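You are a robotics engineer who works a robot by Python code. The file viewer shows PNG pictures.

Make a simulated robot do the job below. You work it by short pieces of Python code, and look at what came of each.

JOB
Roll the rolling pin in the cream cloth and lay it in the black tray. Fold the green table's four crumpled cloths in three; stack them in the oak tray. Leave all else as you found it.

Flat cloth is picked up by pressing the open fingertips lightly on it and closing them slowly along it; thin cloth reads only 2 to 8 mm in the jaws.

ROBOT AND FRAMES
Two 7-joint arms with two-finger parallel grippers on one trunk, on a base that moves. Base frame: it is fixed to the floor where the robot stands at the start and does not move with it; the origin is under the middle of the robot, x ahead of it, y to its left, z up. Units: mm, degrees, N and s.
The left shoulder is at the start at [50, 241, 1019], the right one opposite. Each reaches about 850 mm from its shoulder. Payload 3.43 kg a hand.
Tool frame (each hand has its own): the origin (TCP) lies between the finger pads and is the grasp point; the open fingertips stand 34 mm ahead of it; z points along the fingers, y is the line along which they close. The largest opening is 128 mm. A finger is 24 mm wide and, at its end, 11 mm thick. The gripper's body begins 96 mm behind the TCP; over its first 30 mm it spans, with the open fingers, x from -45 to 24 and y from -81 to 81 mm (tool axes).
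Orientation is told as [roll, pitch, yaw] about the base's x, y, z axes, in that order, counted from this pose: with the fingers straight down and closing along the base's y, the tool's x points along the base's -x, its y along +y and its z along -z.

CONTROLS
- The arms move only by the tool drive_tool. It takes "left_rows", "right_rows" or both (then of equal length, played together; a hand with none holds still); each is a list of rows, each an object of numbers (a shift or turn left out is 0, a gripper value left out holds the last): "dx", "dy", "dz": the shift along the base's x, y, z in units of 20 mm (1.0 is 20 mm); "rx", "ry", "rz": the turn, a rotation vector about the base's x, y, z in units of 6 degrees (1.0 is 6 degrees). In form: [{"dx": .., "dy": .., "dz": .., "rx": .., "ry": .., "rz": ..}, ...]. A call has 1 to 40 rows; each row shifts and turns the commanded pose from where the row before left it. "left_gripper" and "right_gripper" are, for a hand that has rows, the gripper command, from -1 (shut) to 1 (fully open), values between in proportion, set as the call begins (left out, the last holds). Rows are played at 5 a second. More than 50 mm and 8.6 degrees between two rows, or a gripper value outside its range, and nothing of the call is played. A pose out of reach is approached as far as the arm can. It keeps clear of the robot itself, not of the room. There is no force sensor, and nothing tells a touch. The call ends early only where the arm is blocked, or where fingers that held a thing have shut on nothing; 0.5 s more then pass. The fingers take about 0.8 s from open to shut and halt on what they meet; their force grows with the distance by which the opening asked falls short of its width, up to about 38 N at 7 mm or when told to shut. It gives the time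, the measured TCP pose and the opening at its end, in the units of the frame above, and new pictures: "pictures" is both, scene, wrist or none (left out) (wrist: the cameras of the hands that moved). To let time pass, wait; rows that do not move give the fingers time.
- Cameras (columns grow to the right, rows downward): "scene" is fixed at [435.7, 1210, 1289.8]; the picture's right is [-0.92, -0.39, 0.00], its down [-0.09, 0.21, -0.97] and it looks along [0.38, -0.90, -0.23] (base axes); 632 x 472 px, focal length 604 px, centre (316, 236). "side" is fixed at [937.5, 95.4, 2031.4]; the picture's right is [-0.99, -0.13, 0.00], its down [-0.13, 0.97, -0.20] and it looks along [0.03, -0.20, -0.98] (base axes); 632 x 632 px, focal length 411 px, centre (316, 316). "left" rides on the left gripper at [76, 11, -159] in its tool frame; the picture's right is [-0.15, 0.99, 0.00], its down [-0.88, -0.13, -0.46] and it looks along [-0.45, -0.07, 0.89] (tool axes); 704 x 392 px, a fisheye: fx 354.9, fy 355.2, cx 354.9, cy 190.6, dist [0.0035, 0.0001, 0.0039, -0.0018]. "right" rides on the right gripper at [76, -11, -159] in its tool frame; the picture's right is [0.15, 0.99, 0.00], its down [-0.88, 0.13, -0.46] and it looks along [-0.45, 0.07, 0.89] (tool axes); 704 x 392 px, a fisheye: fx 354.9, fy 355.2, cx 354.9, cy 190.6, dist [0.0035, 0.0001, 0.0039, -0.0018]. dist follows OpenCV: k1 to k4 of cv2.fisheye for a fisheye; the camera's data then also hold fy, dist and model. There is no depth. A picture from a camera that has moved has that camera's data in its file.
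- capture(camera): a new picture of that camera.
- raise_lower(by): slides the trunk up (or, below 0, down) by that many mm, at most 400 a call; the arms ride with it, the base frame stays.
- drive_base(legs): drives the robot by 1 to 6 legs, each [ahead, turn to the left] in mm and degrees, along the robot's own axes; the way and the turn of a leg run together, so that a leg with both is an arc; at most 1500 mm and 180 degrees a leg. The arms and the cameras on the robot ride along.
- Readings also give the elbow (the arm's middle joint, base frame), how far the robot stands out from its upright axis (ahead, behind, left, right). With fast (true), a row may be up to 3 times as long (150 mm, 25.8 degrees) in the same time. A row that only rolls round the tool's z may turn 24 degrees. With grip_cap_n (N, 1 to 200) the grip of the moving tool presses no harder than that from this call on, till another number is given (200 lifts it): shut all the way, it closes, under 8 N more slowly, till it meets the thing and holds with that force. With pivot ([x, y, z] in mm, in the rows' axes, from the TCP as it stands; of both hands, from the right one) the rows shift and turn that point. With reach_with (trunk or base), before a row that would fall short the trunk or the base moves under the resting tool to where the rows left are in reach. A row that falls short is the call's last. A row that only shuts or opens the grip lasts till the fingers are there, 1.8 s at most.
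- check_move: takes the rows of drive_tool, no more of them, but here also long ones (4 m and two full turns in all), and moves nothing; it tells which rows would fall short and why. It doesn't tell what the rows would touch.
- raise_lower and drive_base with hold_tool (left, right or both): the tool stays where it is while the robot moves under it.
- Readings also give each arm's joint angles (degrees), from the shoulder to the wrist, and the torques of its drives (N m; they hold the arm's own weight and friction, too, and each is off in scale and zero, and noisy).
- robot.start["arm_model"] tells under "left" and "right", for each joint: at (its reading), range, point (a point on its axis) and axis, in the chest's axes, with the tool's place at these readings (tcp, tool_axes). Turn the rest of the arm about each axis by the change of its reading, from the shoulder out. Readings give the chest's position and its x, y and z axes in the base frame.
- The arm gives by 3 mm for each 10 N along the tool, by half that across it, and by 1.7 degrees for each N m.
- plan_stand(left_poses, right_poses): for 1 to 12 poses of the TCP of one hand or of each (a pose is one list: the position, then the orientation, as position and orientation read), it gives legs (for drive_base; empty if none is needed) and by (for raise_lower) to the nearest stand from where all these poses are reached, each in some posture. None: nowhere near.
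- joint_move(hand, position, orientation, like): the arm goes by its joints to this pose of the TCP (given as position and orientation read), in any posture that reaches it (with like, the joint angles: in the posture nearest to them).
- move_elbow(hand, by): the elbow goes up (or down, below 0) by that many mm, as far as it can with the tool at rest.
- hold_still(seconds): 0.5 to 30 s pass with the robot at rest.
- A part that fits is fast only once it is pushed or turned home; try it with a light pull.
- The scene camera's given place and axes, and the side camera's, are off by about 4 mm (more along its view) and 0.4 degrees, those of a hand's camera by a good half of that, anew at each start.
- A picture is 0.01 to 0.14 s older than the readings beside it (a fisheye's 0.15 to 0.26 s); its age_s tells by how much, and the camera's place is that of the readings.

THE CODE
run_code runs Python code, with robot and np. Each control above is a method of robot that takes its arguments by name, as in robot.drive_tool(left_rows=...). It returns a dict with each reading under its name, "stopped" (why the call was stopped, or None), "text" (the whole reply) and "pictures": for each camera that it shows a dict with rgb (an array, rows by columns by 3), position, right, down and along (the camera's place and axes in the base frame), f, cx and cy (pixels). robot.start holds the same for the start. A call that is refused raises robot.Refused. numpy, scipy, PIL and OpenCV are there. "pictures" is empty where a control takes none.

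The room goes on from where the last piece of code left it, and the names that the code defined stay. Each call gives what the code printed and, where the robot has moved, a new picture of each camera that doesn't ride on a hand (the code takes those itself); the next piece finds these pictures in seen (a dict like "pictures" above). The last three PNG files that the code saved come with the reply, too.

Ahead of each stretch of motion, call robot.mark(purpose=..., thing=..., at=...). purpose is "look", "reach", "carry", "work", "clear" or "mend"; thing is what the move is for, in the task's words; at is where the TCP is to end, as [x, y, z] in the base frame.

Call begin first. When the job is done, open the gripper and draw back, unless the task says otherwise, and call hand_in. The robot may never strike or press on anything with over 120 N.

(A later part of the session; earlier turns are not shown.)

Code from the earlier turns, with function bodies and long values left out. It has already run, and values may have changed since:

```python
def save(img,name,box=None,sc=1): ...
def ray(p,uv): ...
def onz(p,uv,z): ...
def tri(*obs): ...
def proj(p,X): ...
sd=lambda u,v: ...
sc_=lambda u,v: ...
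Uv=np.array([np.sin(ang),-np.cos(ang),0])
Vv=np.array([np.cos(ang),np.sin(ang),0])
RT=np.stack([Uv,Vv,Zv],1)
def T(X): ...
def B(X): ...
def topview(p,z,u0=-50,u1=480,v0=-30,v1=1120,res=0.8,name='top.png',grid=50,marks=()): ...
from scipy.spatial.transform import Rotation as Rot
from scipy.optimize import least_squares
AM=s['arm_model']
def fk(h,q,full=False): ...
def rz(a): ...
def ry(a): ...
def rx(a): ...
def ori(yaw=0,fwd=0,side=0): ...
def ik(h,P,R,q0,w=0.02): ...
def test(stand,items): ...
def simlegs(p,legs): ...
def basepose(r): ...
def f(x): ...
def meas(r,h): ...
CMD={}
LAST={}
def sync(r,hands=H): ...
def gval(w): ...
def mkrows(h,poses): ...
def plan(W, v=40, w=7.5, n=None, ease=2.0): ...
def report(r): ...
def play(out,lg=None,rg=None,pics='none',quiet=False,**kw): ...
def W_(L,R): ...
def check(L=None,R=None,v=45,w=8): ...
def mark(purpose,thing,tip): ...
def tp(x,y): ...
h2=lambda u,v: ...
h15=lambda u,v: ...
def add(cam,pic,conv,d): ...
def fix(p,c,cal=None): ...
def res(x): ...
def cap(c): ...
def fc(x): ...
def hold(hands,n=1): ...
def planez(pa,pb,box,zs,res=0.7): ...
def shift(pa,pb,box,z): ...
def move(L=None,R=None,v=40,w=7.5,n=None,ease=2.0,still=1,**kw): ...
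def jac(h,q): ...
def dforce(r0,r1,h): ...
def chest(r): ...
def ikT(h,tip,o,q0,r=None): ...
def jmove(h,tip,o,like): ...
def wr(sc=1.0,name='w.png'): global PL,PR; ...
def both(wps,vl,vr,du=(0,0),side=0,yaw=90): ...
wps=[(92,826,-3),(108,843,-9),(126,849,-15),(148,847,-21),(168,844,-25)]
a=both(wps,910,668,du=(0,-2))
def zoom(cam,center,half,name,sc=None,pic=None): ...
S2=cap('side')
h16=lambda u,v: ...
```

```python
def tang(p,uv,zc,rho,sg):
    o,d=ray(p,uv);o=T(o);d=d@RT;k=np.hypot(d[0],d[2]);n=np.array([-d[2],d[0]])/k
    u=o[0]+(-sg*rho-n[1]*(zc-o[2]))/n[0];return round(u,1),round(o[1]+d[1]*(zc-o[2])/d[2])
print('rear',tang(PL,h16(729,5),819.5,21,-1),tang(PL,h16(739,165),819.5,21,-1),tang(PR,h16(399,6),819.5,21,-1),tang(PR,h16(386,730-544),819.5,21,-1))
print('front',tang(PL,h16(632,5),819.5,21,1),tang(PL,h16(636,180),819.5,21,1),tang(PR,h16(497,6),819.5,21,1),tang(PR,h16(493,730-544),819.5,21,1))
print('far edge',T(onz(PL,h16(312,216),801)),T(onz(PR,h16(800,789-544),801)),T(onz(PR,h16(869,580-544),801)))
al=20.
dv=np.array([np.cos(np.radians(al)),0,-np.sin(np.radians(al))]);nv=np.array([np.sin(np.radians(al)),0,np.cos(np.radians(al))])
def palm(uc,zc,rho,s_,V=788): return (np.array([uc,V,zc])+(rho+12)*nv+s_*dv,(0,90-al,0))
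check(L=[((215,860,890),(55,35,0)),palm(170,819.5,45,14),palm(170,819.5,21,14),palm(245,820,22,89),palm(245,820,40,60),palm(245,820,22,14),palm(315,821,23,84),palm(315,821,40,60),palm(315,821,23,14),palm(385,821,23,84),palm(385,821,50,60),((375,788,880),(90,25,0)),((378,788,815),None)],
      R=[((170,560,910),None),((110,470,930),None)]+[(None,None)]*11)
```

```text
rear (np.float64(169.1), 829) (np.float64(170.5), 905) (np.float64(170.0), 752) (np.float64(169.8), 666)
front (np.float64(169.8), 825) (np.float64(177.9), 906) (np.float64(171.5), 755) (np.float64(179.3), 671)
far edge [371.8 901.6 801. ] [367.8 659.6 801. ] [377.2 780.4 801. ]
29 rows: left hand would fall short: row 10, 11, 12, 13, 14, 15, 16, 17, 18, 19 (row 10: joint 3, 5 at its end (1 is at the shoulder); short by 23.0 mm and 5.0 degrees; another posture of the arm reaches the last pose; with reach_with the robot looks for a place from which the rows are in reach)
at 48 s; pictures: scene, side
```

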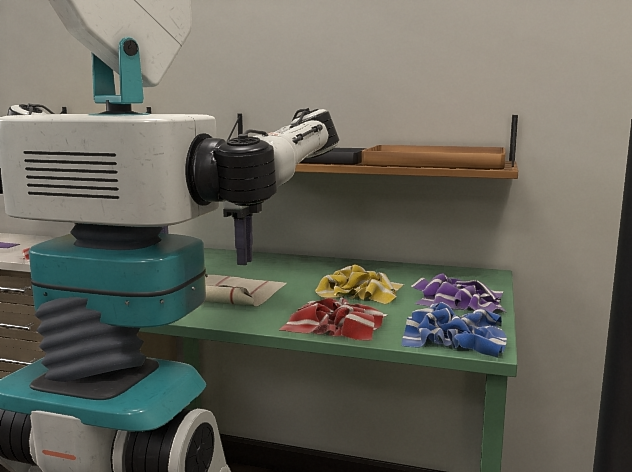

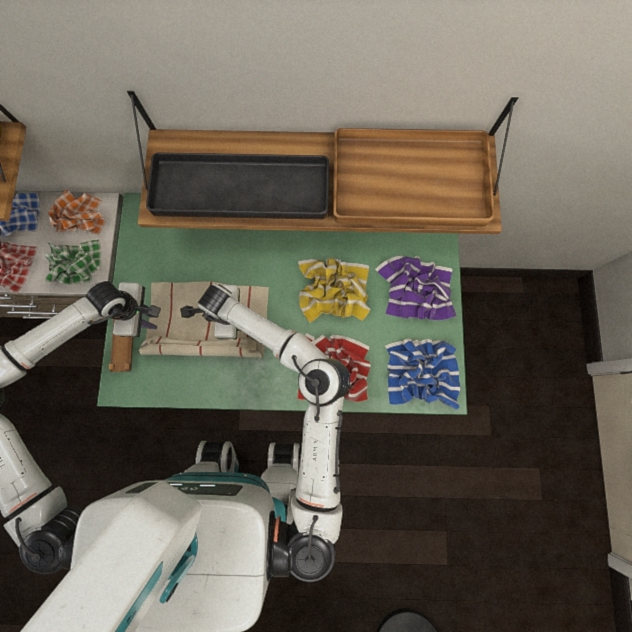

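```python
def family(h,tip,o,r=None,dz=0):
    r=dict(r or LAST['r']);r['chest position']=list(np.array(r['chest position'])+[0,0,dz]);seen_=[]
    rng=np.random.default_rng(0)
    for j3 in (-140,-120,-100,-80,-60,-40,-20,0):
        for j5,j6,j7 in ((-130,50,0),(60,-50,-100)):
            q,e=ikT(h,tip,o,[-j3*0.7-10,25,j3,100,j5,j6,j7],r)
            if e<0.5: seen_.append(np.r_[q,fk(h,q,True)[2][3]].round())
    for a in sorted(seen_,key=lambda a:(a[5]>0,a[2])): print('  ',a)
print('left');family('left',*palm(170,819.5,21,14))
print('right');family('right',*palm(170,819.5,21,14))
seq=[palm(170,819.5,45,14),palm(170,819.5,21,14),palm(245,820,22,89),palm(245,820,40,60),palm(245,820,22,14),palm(315,821,23,84),palm(315,821,40,60),palm(315,821,23,14),palm(385,821,23,84),palm(385,821,50,60)]
check(R=[((215,720,890),(-55,35,0))]+seq+[((375,788,880),(-90,25,0)),((378,788,815),None)],
      L=[((170,1020,910),None),((110,1080,930),None)]+[(None,None)]*11)
```

```text
left
   [ -24.  -11.  -23.  121.  -42.  -35.   24.  -55.  177. -285.]
   [ -25.  -13.  -22.  121.  -41.  -33.   21.  -58.  166. -281.]
   [ -28.  -21.  -18.  121.  -33.  -28.    7.  -67.  124. -263.]
   [ -28.  -21.  -18.  121.  -33.  -28.    7.  -67.  124. -263.]
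   [   6.   26.  -57.  121.  136.   69. -112.   89.  360. -284.]
   [  -6.   17.  -44.  121.  133.   59. -123.   34.  318. -301.]
   [ -11.   11.  -38.  121.  133.   53. -130.    6.  287. -304.]
   [ -15.    6.  -34.  121.  133.   49. -135.  -12.  263. -304.]
right
   [  -8.  -21.  -49.   92.  -75.  -54.   58.   25. -116. -283.]
   [  -8.  -21.  -49.   92.  -75.  -54.   58.   25. -116. -283.]
   [  82.  -21. -131.   91. -157.   99.  -44.  329. -116.  -54.]
   [  82.  -21. -131.   91. -157.   99.  -44.  329. -116.  -54.]
   [  82.  -21. -131.   91. -157.   99.  -44.  329. -116.  -54.]
   [  81.  -20. -131.   91. -158.   99.  -45.  330. -119.  -58.]
   [  78.  -18. -128.   91. -162.  100.  -48.  331. -129.  -72.]
   [  78.  -18. -128.   91. -162.  100.  -48.  331. -129.  -72.]
   [  -8.  -21.  -49.   91.  105.   54. -122.   25. -116. -283.]
   [  -8.  -21.  -49.   91.  105.   54. -122.   25. -116. -283.]
   [  -8.  -21.  -49.   91.  105.   54. -122.   25. -116. -283.]
   [  -8.  -21.  -49.   91.  105.   54. -122.   25. -116. -283.]
   [  -8.  -21.  -49.   91.  105.   54. -122.   25. -116. -283.]
   [  -8.  -21.  -49.   91.  105.   54. -122.   25. -116. -283.]
29 rows: right hand would fall short: row 10, 15, 18, 19, 20, 21, 22, 23, 24, 25, 26, 27, 28, 29 (row 10: the arm would meet the robot's body; short by 10.0 mm and 2.0 degrees; no clear posture reaches the last pose from here; it does with the base 100.0 mm ahead and 0.0 to the left; it does with the tool turned by [-19.0, -21.0, 9.0] degrees about the base axes; with reach_with the robot looks for a place from which the rows are in reach)
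at 48 s; pictures: scene, side
```

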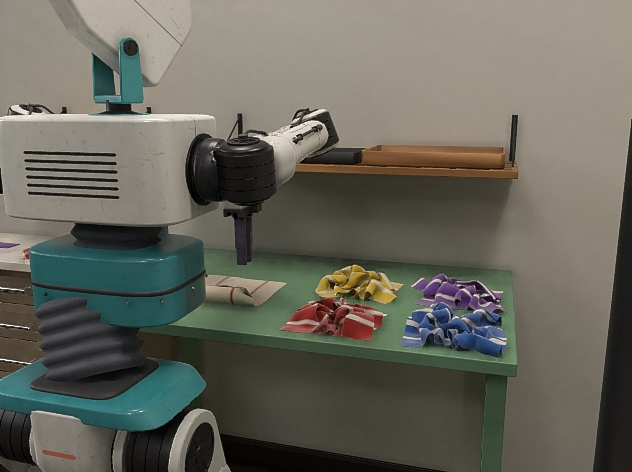

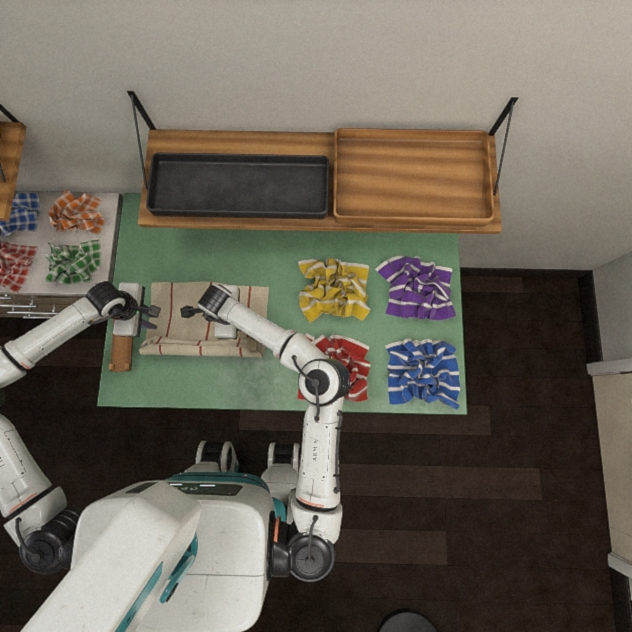

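```python
def palm(uc,zc,rho,s_,al=20.,psi=0.,V=788):
    a=np.radians(al);nv=np.array([np.sin(a),0,np.cos(a)])
    R=Rot.from_rotvec(-nv*psi,degrees=True).as_matrix()@ori(0,90-al,0)
    return (np.array([uc,V,zc])+(rho+12)*nv+s_*R[:,2],R)
for al,psi in [(20,15),(20,25),(20,35),(26,15),(26,25),(30,0),(35,0)]:
    c=np.cos(np.radians(psi))
    P=lambda u,z,rh,s_:palm(u,z,rh,s_,al,psi,788+(s_-50)*np.sin(np.radians(psi)))
    seq=[P(170,819.5,45,14),P(170,819.5,21,14),P(240,820,22,14+70/c),P(240,820,40,60),P(240,820,22,14),P(310,821,23,14+70/c),P(310,821,40,60),P(310,821,23,14),P(380,821,23,14+70/c),P(380,821,50,60)]
    print(al,psi,end=' ')
    check(L=[((215,860,890),(55,35,0))]+seq+[((375,788,880),(90,25,0)),((378,788,815),None)],
      R=[((170,560,910),None),((110,470,930),None)]+[(None,None)]*11)
```

```text
20 15 30 rows: left hand would fall short: row 8, 9, 10, 11, 12, 13, 14, 15, 16, 17, 18, 19, 20, 21, 22 (row 8: joint 3, 5 at its end (1 is at the shoulder); short by 6.0 mm and 5.0 degrees; another posture of the arm reaches the last pose; with reach_with the robot looks for a place from which the rows are in reach)
20 25 30 rows: left hand would fall short: row 8, 9, 10, 11, 12, 13, 14, 15, 16, 17, 18, 19, 20, 21, 22, 23 (row 8: joint 3, 5 at its end (1 is at the shoulder); short by 18.0 mm and 13.0 degrees; another posture of the arm reaches the last pose; with reach_with the robot looks for a place from which the rows are in reach)
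20 35 31 rows: left hand would fall short: row 7, 8, 9, 10, 11, 12, 13, 14, 15, 16, 17, 18, 19, 20, 21, 22, 23, 24 (row 7: joint 5 at its end (1 is at the shoulder); short by 9.0 mm and 6.0 degrees; another posture of the arm reaches the last pose; with reach_with the robot looks for a place from which the rows are in reach)
26 15 27 rows: left hand would fall short: row 8, 9, 10, 11, 12, 13, 14, 15, 16, 17, 18, 19 (row 8: joint 3, 5 at its end (1 is at the shoulder); short by 12.0 mm and 9.0 degrees; another posture of the arm reaches the last pose; with reach_with the robot looks for a place from which the rows are in reach)
26 25 29 rows: left hand would fall short: row 7, 8, 9, 10, 11, 12, 13, 14, 15, 16, 17, 18, 19, 20, 21, 22 (row 7: joint 5 at its end (1 is at the shoulder); short by 4.0 mm and 2.0 degrees; another posture of the arm reaches the last pose; with reach_with the robot looks for a place from which the rows are in reach)
30 0 26 rows: every row is in reach
35 0 26 rows: every row is in reach
at 48 s; pictures: scene, side
```

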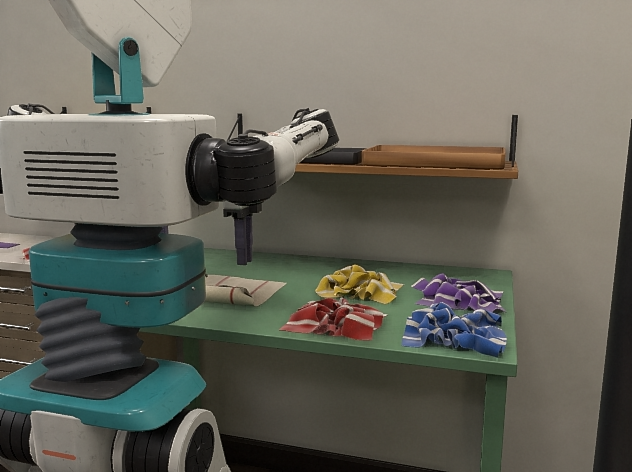

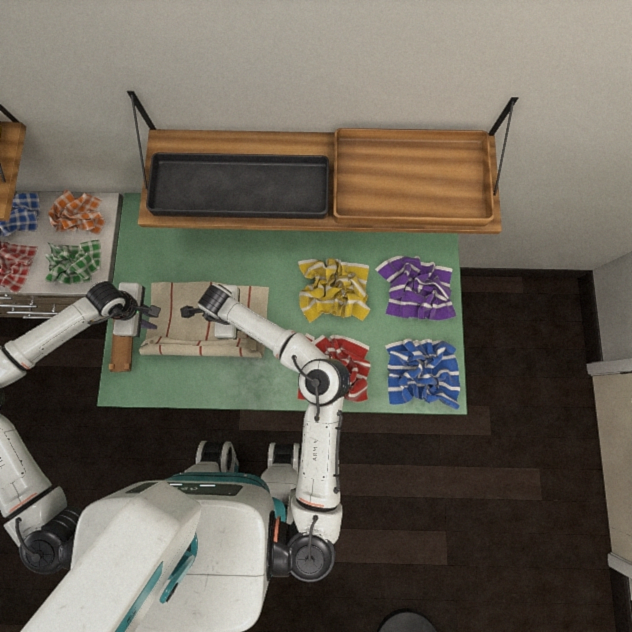

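```python
P=palm
seq=[P(170,819.5,42,10,30),P(170,819.5,21,12,30),P(238,820,22,81,25),P(238,820,40,50,26),P(238,820,22,12,27),P(310,821,23,85,24),P(310,821,40,60,24),P(310,821,23,12,24),P(385,821,23,87,24),P(385,821,50,60,24)]
c_=check(L=[((215,860,890),(55,32,0))]+seq,R=[((170,560,910),None),((110,470,930),None)]+[(None,None)]*9)
if 'every row' in c_['text']:
    mark('reach','rolling pin in the cream cloth',P(170,819.5,22,12,30)[0])
    r=move(L=[((215,860,890),(55,32,0)),P(170,819.5,46,10,30),P(170,819.5,30,12,30)],R=[((170,560,910),None),((120,490,925),None),((115,480,927),None)],lg=128,v=[40,40,12])
    PL=cap('left');save(PL['rgb'],'l.png',None,2)
```

```text
37 rows: left hand would fall short: row 21 (row 21: joint 3, 5 at its end (1 is at the shoulder); short by 49.0 mm and 2.0 degrees; another posture of the arm reaches the last pose; with reach_with the robot looks for a place from which the rows are in reach)
at 48 s; pictures: scene, side
```

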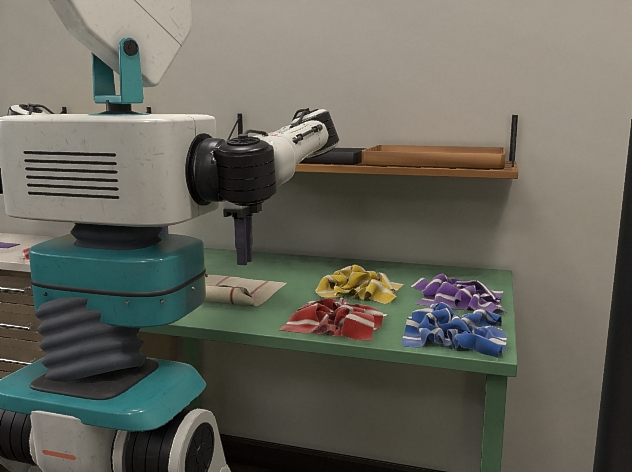

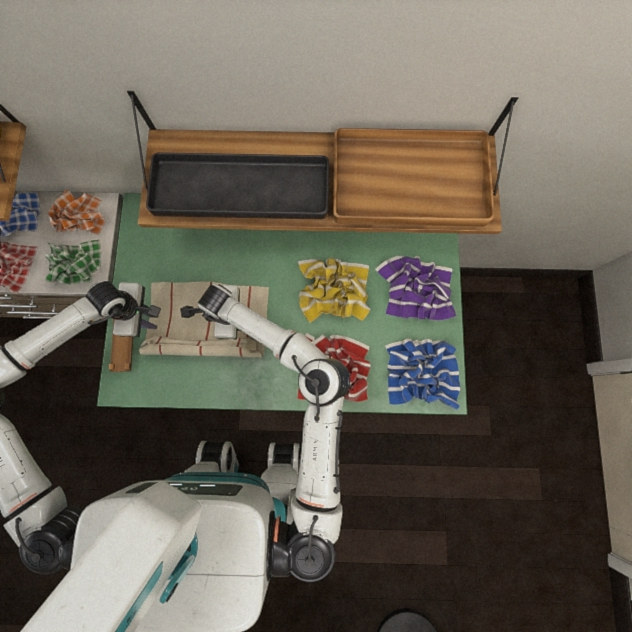

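```python
seq=[P(170,819.5,42,10,31),P(170,819.5,21,12,31),P(238,820,22,81,25),P(238,820,40,50,28),P(238,820,22,12,31),P(310,821,23,85,24),P(310,821,40,60,26),P(310,821,23,12,28),P(385,821,23,87,24),P(385,821,50,60,24)]
c_=check(L=[((215,860,890),(55,32,0))]+seq,R=[((170,560,910),None),((110,470,930),None)]+[(None,None)]*9)
if 'every row' in c_['text']:
    mark('reach','rolling pin in the cream cloth',P(170,819.5,22,12,31)[0])
    r=move(L=[((215,860,890),(55,32,0)),P(170,819.5,46,10,31),P(170,819.5,30,12,31)],R=[((170,560,910),None),((120,490,925),None),((115,480,927),None)],lg=128,v=[40,40,12])
    PL=cap('left');save(PL['rgb'],'l.png',None,2)
```

```text
37 rows: left hand would fall short: row 21, 23 (row 21: joint 3, 5 at its end (1 is at the shoulder); short by 24.0 mm and 1.0 degrees; another posture of the arm reaches the last pose; with reach_with the robot looks for a place from which the rows are in reach)
at 48 s; pictures: scene, side
```

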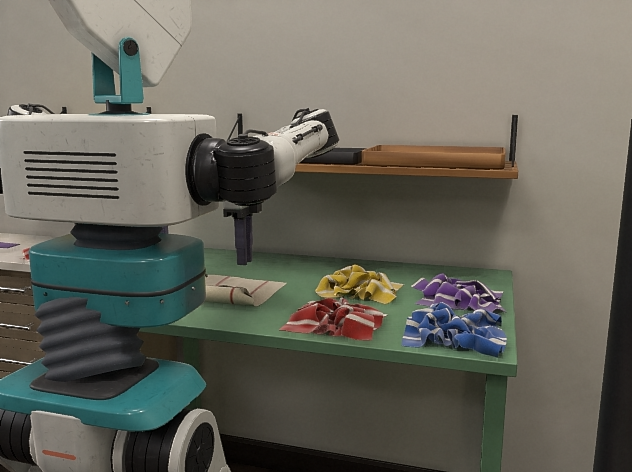

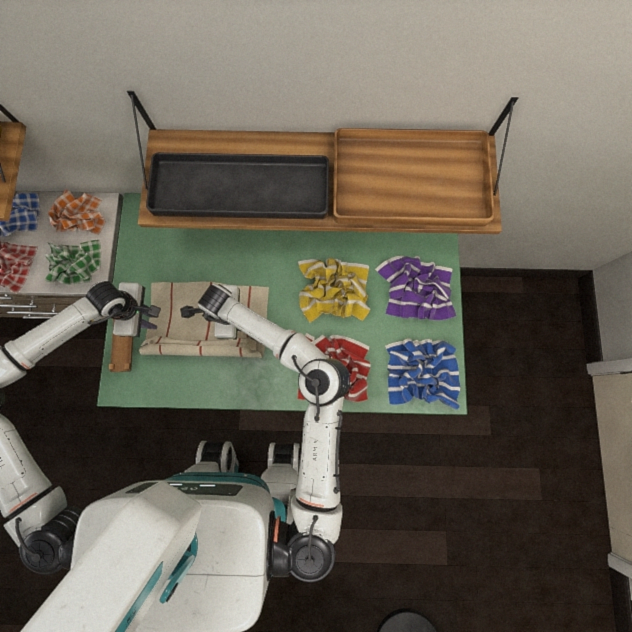

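```python
def margin(h,tip,o,dz=0,du=0,q0=(90,30,-125,100,-140,70,-70),dv=0):
    r=LAST['r'];c,A=chest(r);c=c+np.array([0,0,dz])+Uv*du+Vv*dv;R=ori(*o) if np.ndim(o)==1 else o
    Pp=A.T@(B(np.array(tip,float)-34*R[:,2])-c);Rr=A.T@RT@R
    lo,hi=np.array(AM[h]['range']).T
    def f(q):
        p,r_=fk(h,q);m=np.minimum(q-lo,hi-q)
        return np.r_[(p-Pp)*3,Rot.from_matrix(r_@Rr.T).as_rotvec()*600,np.exp(-m/10)*5]
    so=least_squares(f,np.array(q0,float),max_nfev=80);q=so.x
    return np.minimum(q-lo,hi-q).min(),q,np.linalg.norm(so.fun[:6])/3
for dz in (0,-80,-160):
  for al,psi in ((30,0),(24,0),(24,-10),(20,0)):
    print(dz,al,psi,[round(margin('left',*P(u,820,22,s_,al,psi),dz=dz)[0]) for u,s_ in((170,12),(238,81),(238,12),(310,85),(385,87))],margin('left',*P(238,820,22,12,al,psi),dz=dz)[1].round())
```

```text
0 30 0 [1, -1, 0, 1, 6] [  99.   10. -143.  114. -164.   76.  -39.]
0 24 0 [-2, -5, -3, -4, -1] [  98.    5. -148.  113. -167.   83.  -31.]
0 24 -10 [6, 4, 7, 5, 8] [  93.    3. -140.  108. -157.   91.  -39.]
0 20 0 [-4, -6, -4, -6, -4] [  97.    2. -151.  112. -168.   88.  -28.]
-80 30 0 [9, 5, 8, 7, 13] [ 108.   18. -135.  122. -156.   77.  -49.]
-80 24 0 [5, 0, 3, 1, 5] [ 109.   11. -141.  123. -161.   82.  -39.]
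-80 24 -10 [12, 9, 13, 10, 12] [ 104.    8. -133.  117. -151.   92.  -45.]
-80 20 0 [3, -2, 1, -2, 0] [ 109.    7. -145.  123. -163.   87.  -33.]
-160 30 0 [5, 14, 17, 16, 21] [ 115.   25. -123.  127. -146.   77.  -62.]
-160 24 0 [4, 8, 11, 9, 12] [ 118.   20. -131.  129. -153.   81.  -51.]
-160 24 -10 [10, 15, 21, 16, 18] [ 115.   13. -126.  123. -142.   91.  -52.]
-160 20 0 [3, 4, 8, 4, 7] [ 119.   15. -136.  129. -156.   84.  -44.]
at 48 s; pictures: none, as the robot has not moved
```

```python
mark('reach','rolling pin in the cream cloth',P(170,819.5,22,12,25)[0])
r=robot.raise_lower(by=-130,hold_tool='both');LAST['r']=r;report(r);sync(r)
for a0,a1 in ((25,24),(28,24)):
    seq=[P(170,819.5,42,10,a0+2),P(170,819.5,21,12,a0+2),P(240,820,22,83,a1),P(240,820,40,50,a1),P(240,820,22,12,a0),P(312,821,23,85,a1),P(312,821,40,60,a1),P(312,821,23,12,a0),P(385,821,23,87,a1),P(385,821,50,60,a1)]
    c_=check(L=[((215,860,890),(55,32,0))]+seq,R=[((170,560,910),None),((110,470,930),None)]+[(None,None)]*9)
```

```text
left tip [236.  909.4 885.7] err [ 0.  -0.6  0.7] aerr 0.3 w 21.9 q [ 115.   35. -110.   81.  -69.   89.  -48.]
right tip [235.3 668.1 885.3] err [0.3 0.1 0.3] aerr 0.2 w 21.9 q [ 110.    7. -103.   65.  -67.   89.  -34.]
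{'time': 50.2} chest z 1050.2
37 rows: every row is in reach
37 rows: every row is in reach
at 50 s; pictures: scene, side
```

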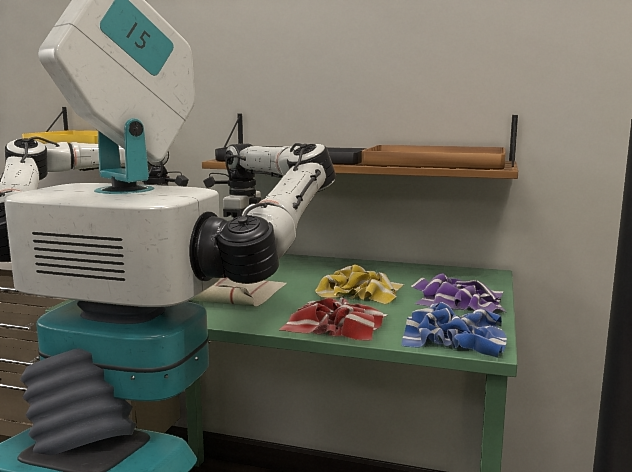

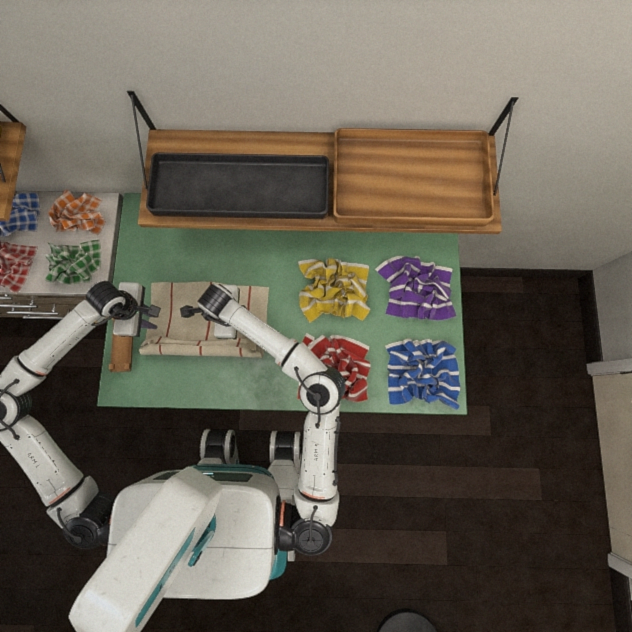

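```python
r=move(L=[((215,860,890),(55,32,0)),P(170,819.5,46,12,27),P(170,819.5,29,14,26)],R=[((170,560,910),None),((120,490,925),None),((115,480,927),None)],lg=128,v=[40,40,12])
PL=cap('left');save(PL['rgb'],'l.png',None,2)
```

```text
left tip [200.7 788.4 849.5] err [ 0.2  0.4 -0.7] aerr 0.3 w 127.5 q [ 116.   15. -133.  138. -152.   90.  -42.]
right tip [115.  479.8 927. ] err [ 0.  -0.2  0. ] aerr 0.1 w 21.9 q [ 123.   48. -103.  109.  -66.   94.  -30.]
{'time': 54.3, "left joints allow a turn about the tool's z of": [150.0, -240.0], "right joints allow a turn about the tool's z of": [220.0, -140.0]} chest z 1049.5
at 54 s; pictures: scene, side, l.png
```

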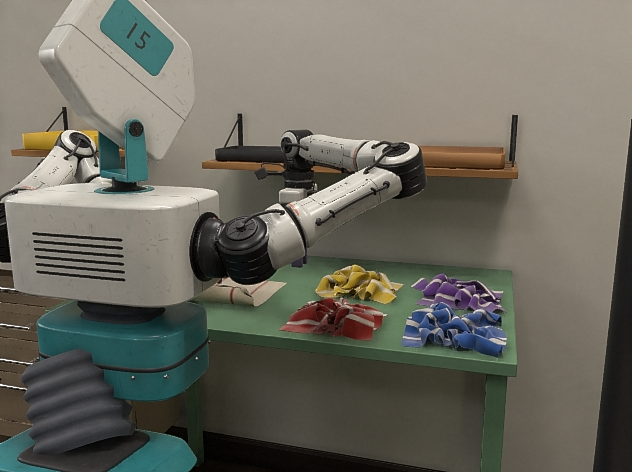

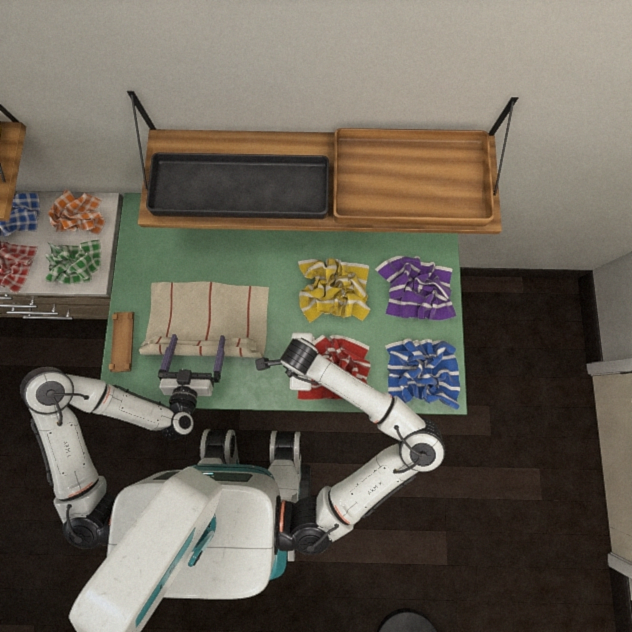

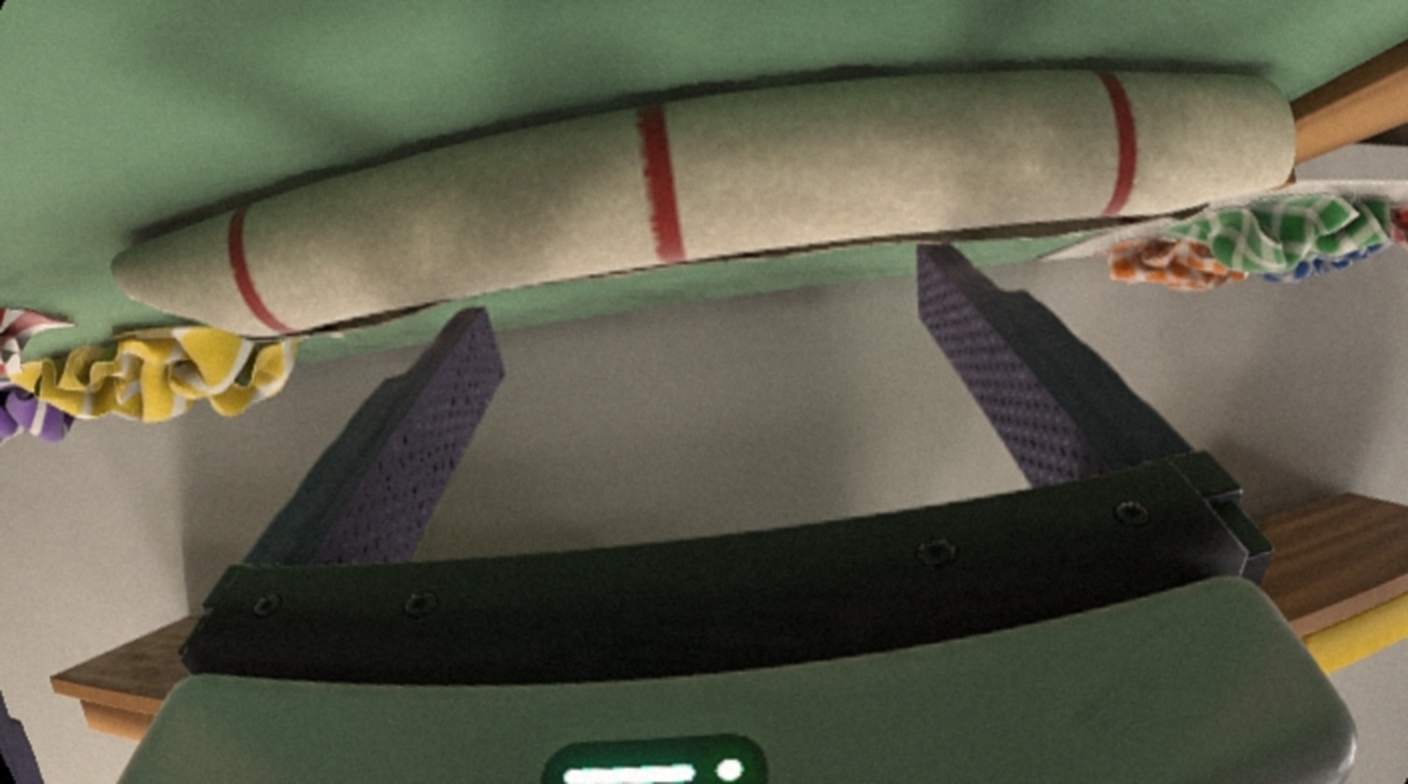

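```python
r0=r
mark('work','rolling pin in the cream cloth',P(236,820,21,79,27)[0])
r=move(L=[P(170,819.5,20.5,13,27)],v=5,ease=0);print(dforce(r0,r,'left'))
nv27=np.array([np.sin(np.radians(27)),0,np.cos(np.radians(27))])
print('normal err',(meas(r,'left')[0]-CMD['left'][0])@nv27)
PL=cap('left');save(PL['rgb'],'l.png',None,2)
```

```text
left tip [196.8 788.6 841.8] err [ 0.5  0.6 -0.7] aerr 0.1 w 127.5 q [ 116.   15. -133.  138. -152.   90.  -42.]
right tip [115.2 480.  926.9] err [ 0.2 -0.  -0.1] aerr 0.1 w 21.9 q [ 123.   48. -103.  109.  -66.   94.  -30.]
{'time': 55.1, "left joints allow a turn about the tool's z of": [150.0, -240.0]} chest z 1049.5
[-0.1  0.1  1.4]
normal err -0.4559776191601224
at 55 s; pictures: scene, side, l.png
```

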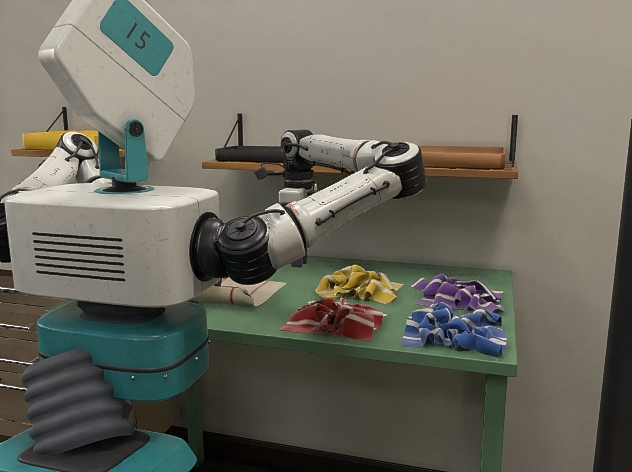

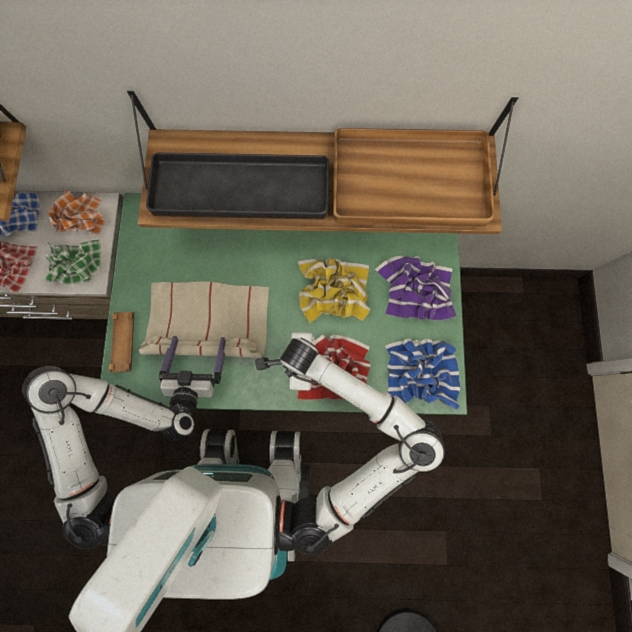

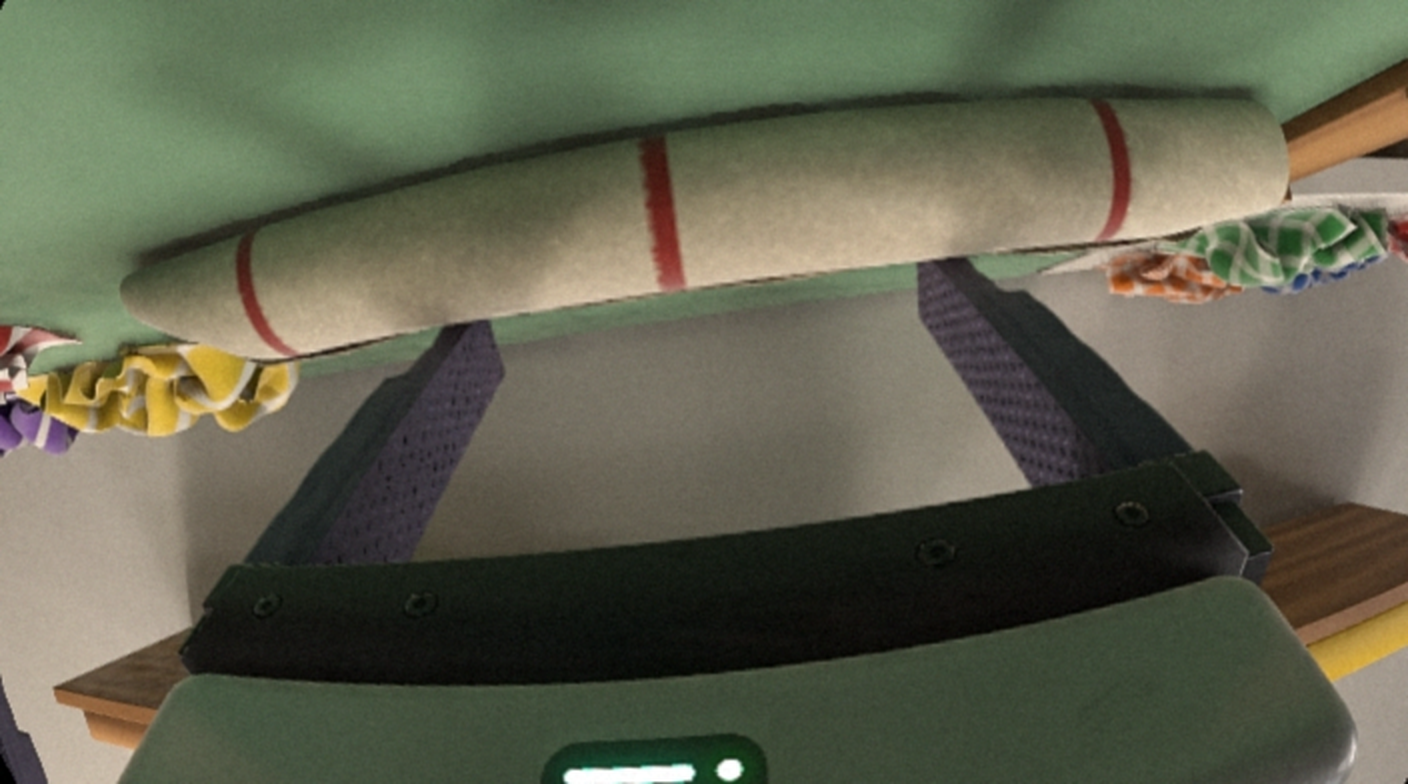

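```python
def nerr(r,al=27):
    a=np.radians(al);return round(float((meas(r,'left')[0]-CMD['left'][0])@[np.sin(a),0,np.cos(a)]),1)
r=move(L=[P(171,819.5,19,14,27),P(205,819.5,19,48,27)],v=[2,12],ease=1.5);print(dforce(r0,r,'left'),nerr(r))
PL=cap('left');save(PL['rgb'],'l.png',None,1.6)
S2=cap('side');_=topview(S2,830,50,420,560,1020,res=0.5,name='b.png')
```

```text
left tip [261.4 788.5 825.5] err [-0.4  0.5  0.1] aerr 0.2 w 127.5 q [ 114.   16. -136.  126. -155.   78.  -46.]
right tip [115.  479.9 927. ] err [ 0.  -0.1  0. ] aerr 0.1 w 21.9 q [ 123.   48. -103.  109.  -66.   94.  -30.]
{'time': 57.1, "left joints allow a turn about the tool's z of": [140.0, -240.0]} chest z 1049.5
[-1.5 -0.2  2.8] -0.1
at 57 s; pictures: scene, side, l.png, b.png
```

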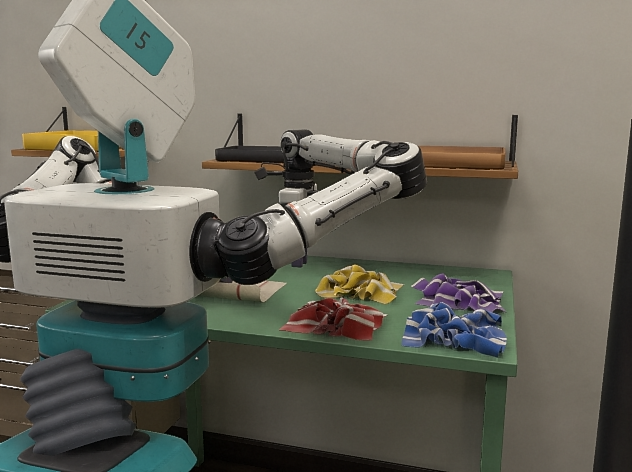

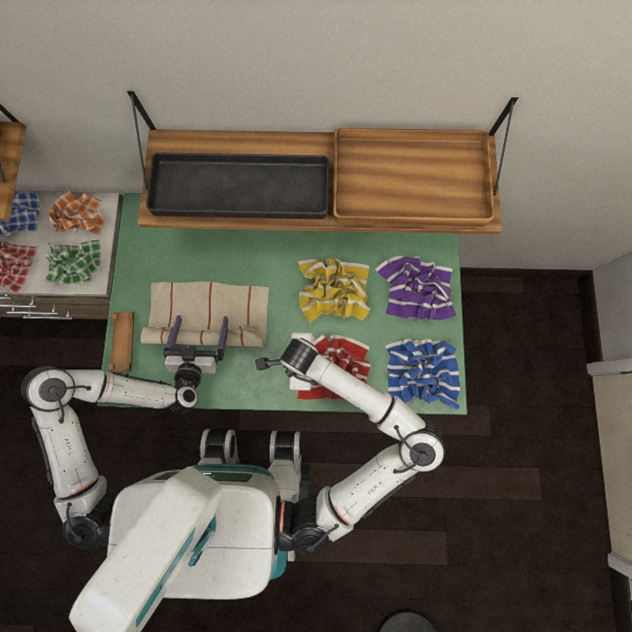

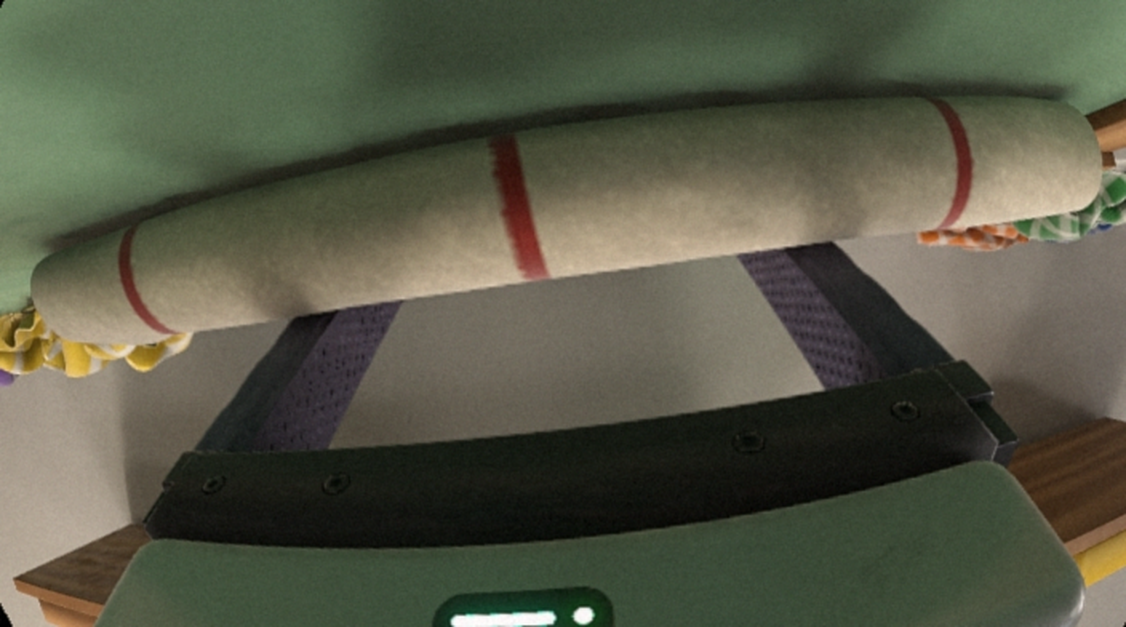

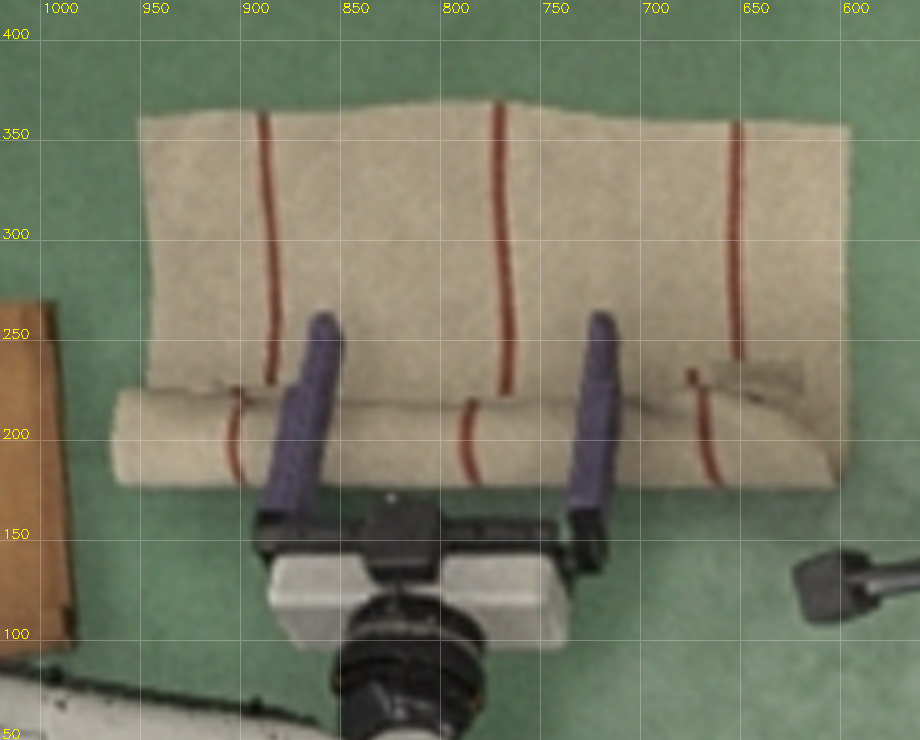

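```python
r=move(L=[P(229,819.5,18.8,72,27)],v=12,ease=1.5);print(dforce(r0,r,'left'),nerr(r))
def rollpos(zc,rho):
    # centre of the roll from the rear silhouette in the overhead picture
    S=cap('side');im=topview(S,zc,100,440,660,920,res=0.5,name=None,grid=0).astype(int)
    cream=(im[...,0]>im[...,1]-2)&(im[...,0]>im[...,2]+18)&(im[...,0]>95);out=[]
    for V in (905,895,820,760,690,672):
        col=cream[:,int((920-V)/0.5)];i=np.where(col)[0]
        out.append(round(440-0.5*i.max()+rho,1) if len(i) else None)
    return out
print(rollpos(820,21))
r=move(L=[P(227,820,30,66,27),P(225,820,33,35,27),P(224,820,27,14,27)],v=[10,25,15])
print(rollpos(820,21))
S2=cap('side');_=topview(S2,820,50,420,560,1020,res=0.5,name='b.png')
PL=cap('left');save(PL['rgb'],'l.png',None,1.6)
```

```text
left tip [307.6 788.7 815. ] err [0.4 0.7 0.8] aerr 0.3 w 127.5 q [ 112.   16. -137.  116. -156.   70.  -49.]
right tip [115.  480.  926.9] err [ 0.   0.  -0.1] aerr 0.1 w 21.9 q [ 123.   48. -103.  109.  -66.   94.  -30.]
{'time': 58.6, "left joints allow a turn about the tool's z of": [130.0, -240.0]} chest z 1049.5
[-2.6  0.7  3.9] 0.9
[np.float64(224.5), np.float64(226.5), np.float64(240.5), np.float64(232.0), np.float64(225.0), np.float64(225.0)]
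left tip [253.9 788.5 848.4] err [-0.3  0.5  0. ] aerr 0.3 w 127.5 q [ 118.   17. -134.  128. -152.   78.  -47.]
right tip [115.1 480.1 926.9] err [ 0.1  0.1 -0.1] aerr 0.1 w 21.9 q [ 123.   48. -103.  109.  -66.   94.  -30.]
{'time': 60.0, "left joints allow a turn about the tool's z of": [140.0, -250.0]} chest z 1049.7
[np.float64(223.0), np.float64(230.0), np.float64(223.0), np.float64(153.0), np.float64(224.5), np.float64(222.5)]
at 60 s; pictures: scene, side, b.png, l.png
```

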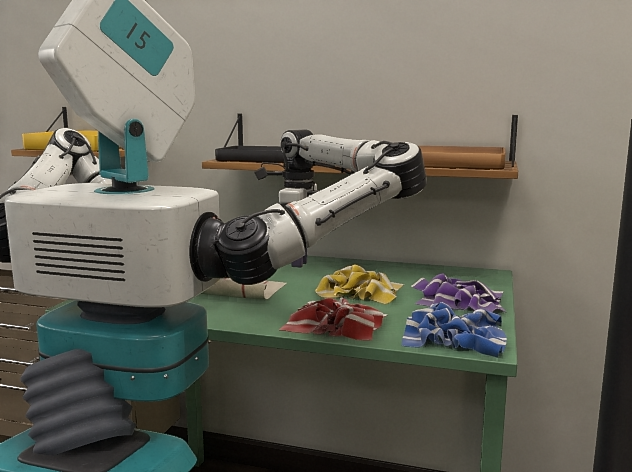

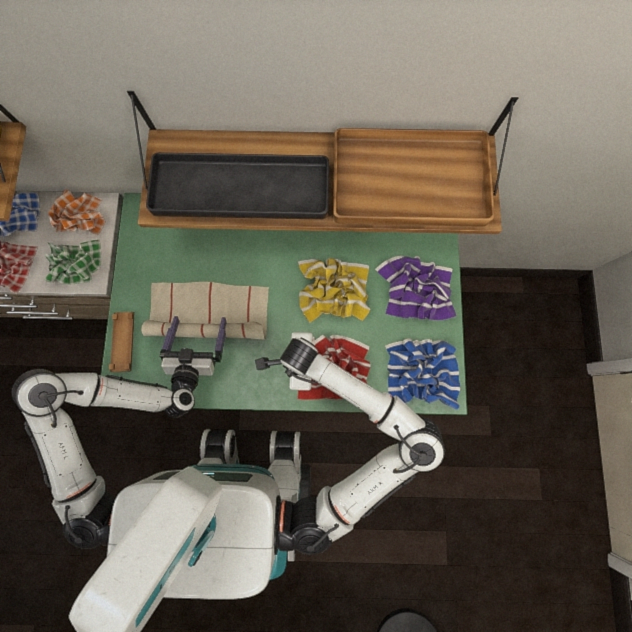

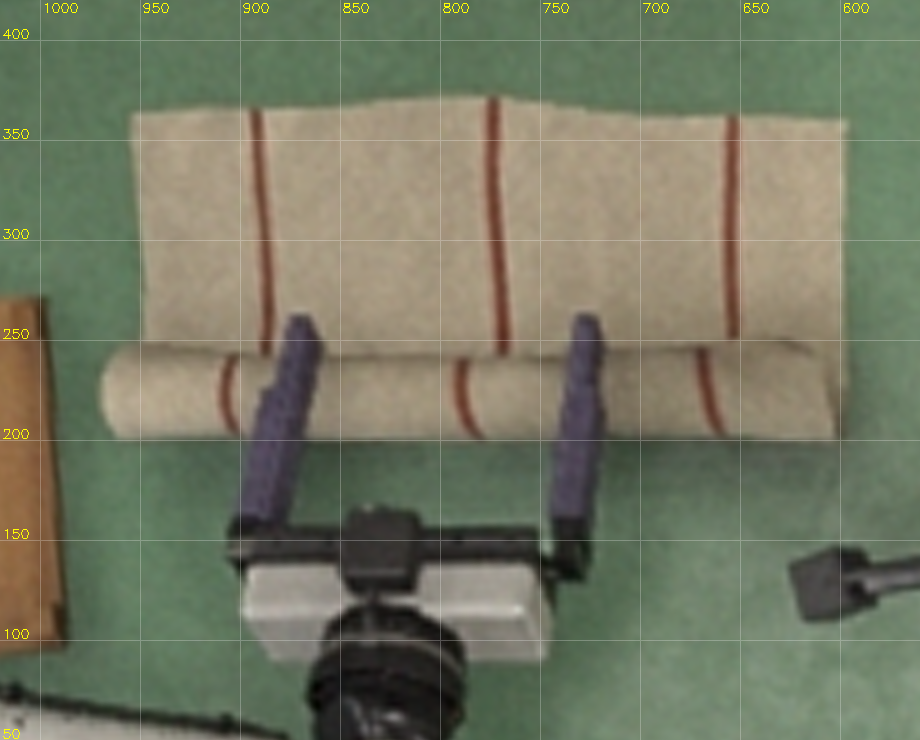

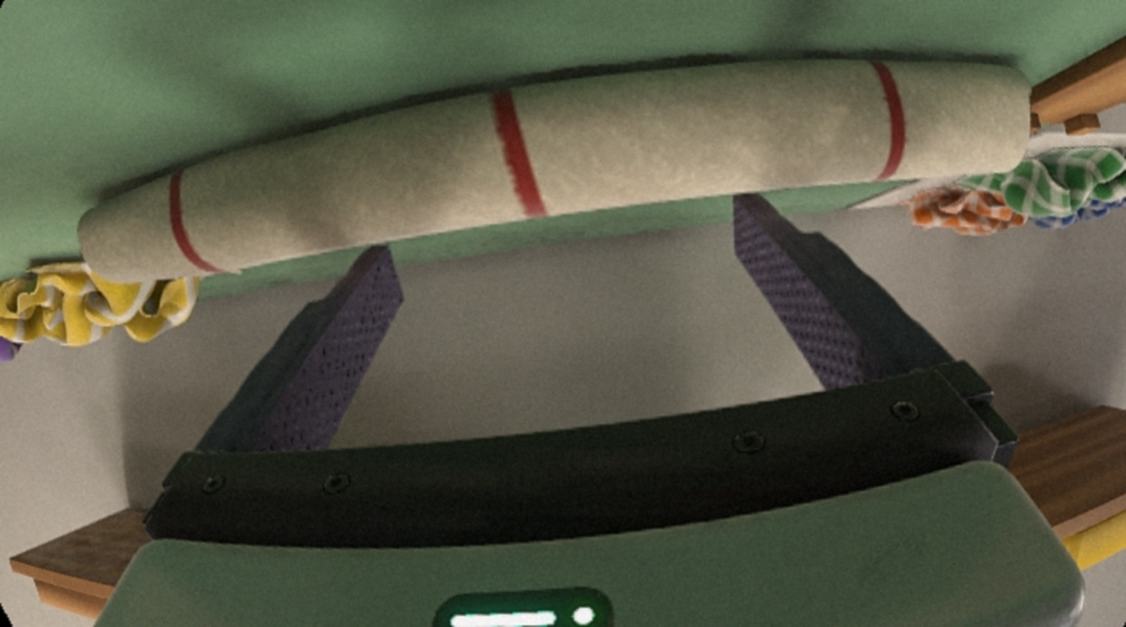

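```python
mark('work','rolling pin in the cream cloth',P(299,821,19.5,84,25)[0])
r0=r
r=move(L=[P(222.5,820.5,18.8,8,25),P(224,820.5,18.6,9.5,25),P(262,820.7,19,47.5,25),P(298,821,19.3,83.5,25)],v=[5,3,14,14],ease=1.5);print(dforce(r0,r,'left'),nerr(r,25))
print(rollpos(821,22))
r=move(L=[P(297,821,31,77,25),P(296,821,34,40,25),P(295,821,28,11,25)],v=[10,25,15])
print(rollpos(821,22))
S2=cap('side');_=topview(S2,820,100,450,560,1020,res=0.5,name='b.png')
PL=cap('left');save(PL['rgb'],'l.png',None,1.6)
```

```text
left tip [387.  788.1 814.5] err [0.1 0.1 0.4] aerr 0.5 w 127.5 q [ 105.   17. -132.   99. -158.   61.  -58.]
right tip [115.  480.  926.9] err [ 0.   0.  -0.1] aerr 0.1 w 21.9 q [ 123.   48. -103.  109.  -66.   94.  -30.]
{'time': 63.3, "left joints allow a turn about the tool's z of": [130.0, -240.0]} chest z 1048.9
[-0.3  0.7  0.8] 0.4
[np.float64(295.5), np.float64(298.5), np.float64(323.0), np.float64(312.5), np.float64(296.0), np.float64(296.0)]
left tip [322.1 788.9 851.8] err [ 0.3  0.9 -0.8] aerr 0.3 w 127.5 q [ 112.   21. -131.  116. -155.   71.  -57.]
right tip [115.2 480.1 926.8] err [ 0.2  0.1 -0.2] aerr 0.1 w 21.9 q [ 123.   48. -103.  109.  -66.   94.  -30.]
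{'time': 65.0, "left joints allow a turn about the tool's z of": [130.0, -250.0]} chest z 1048.8
[np.float64(297.0), np.float64(301.5), np.float64(297.0), np.float64(296.5), np.float64(296.5), np.float64(296.0)]
at 65 s; pictures: scene, side, b.png, l.png
```

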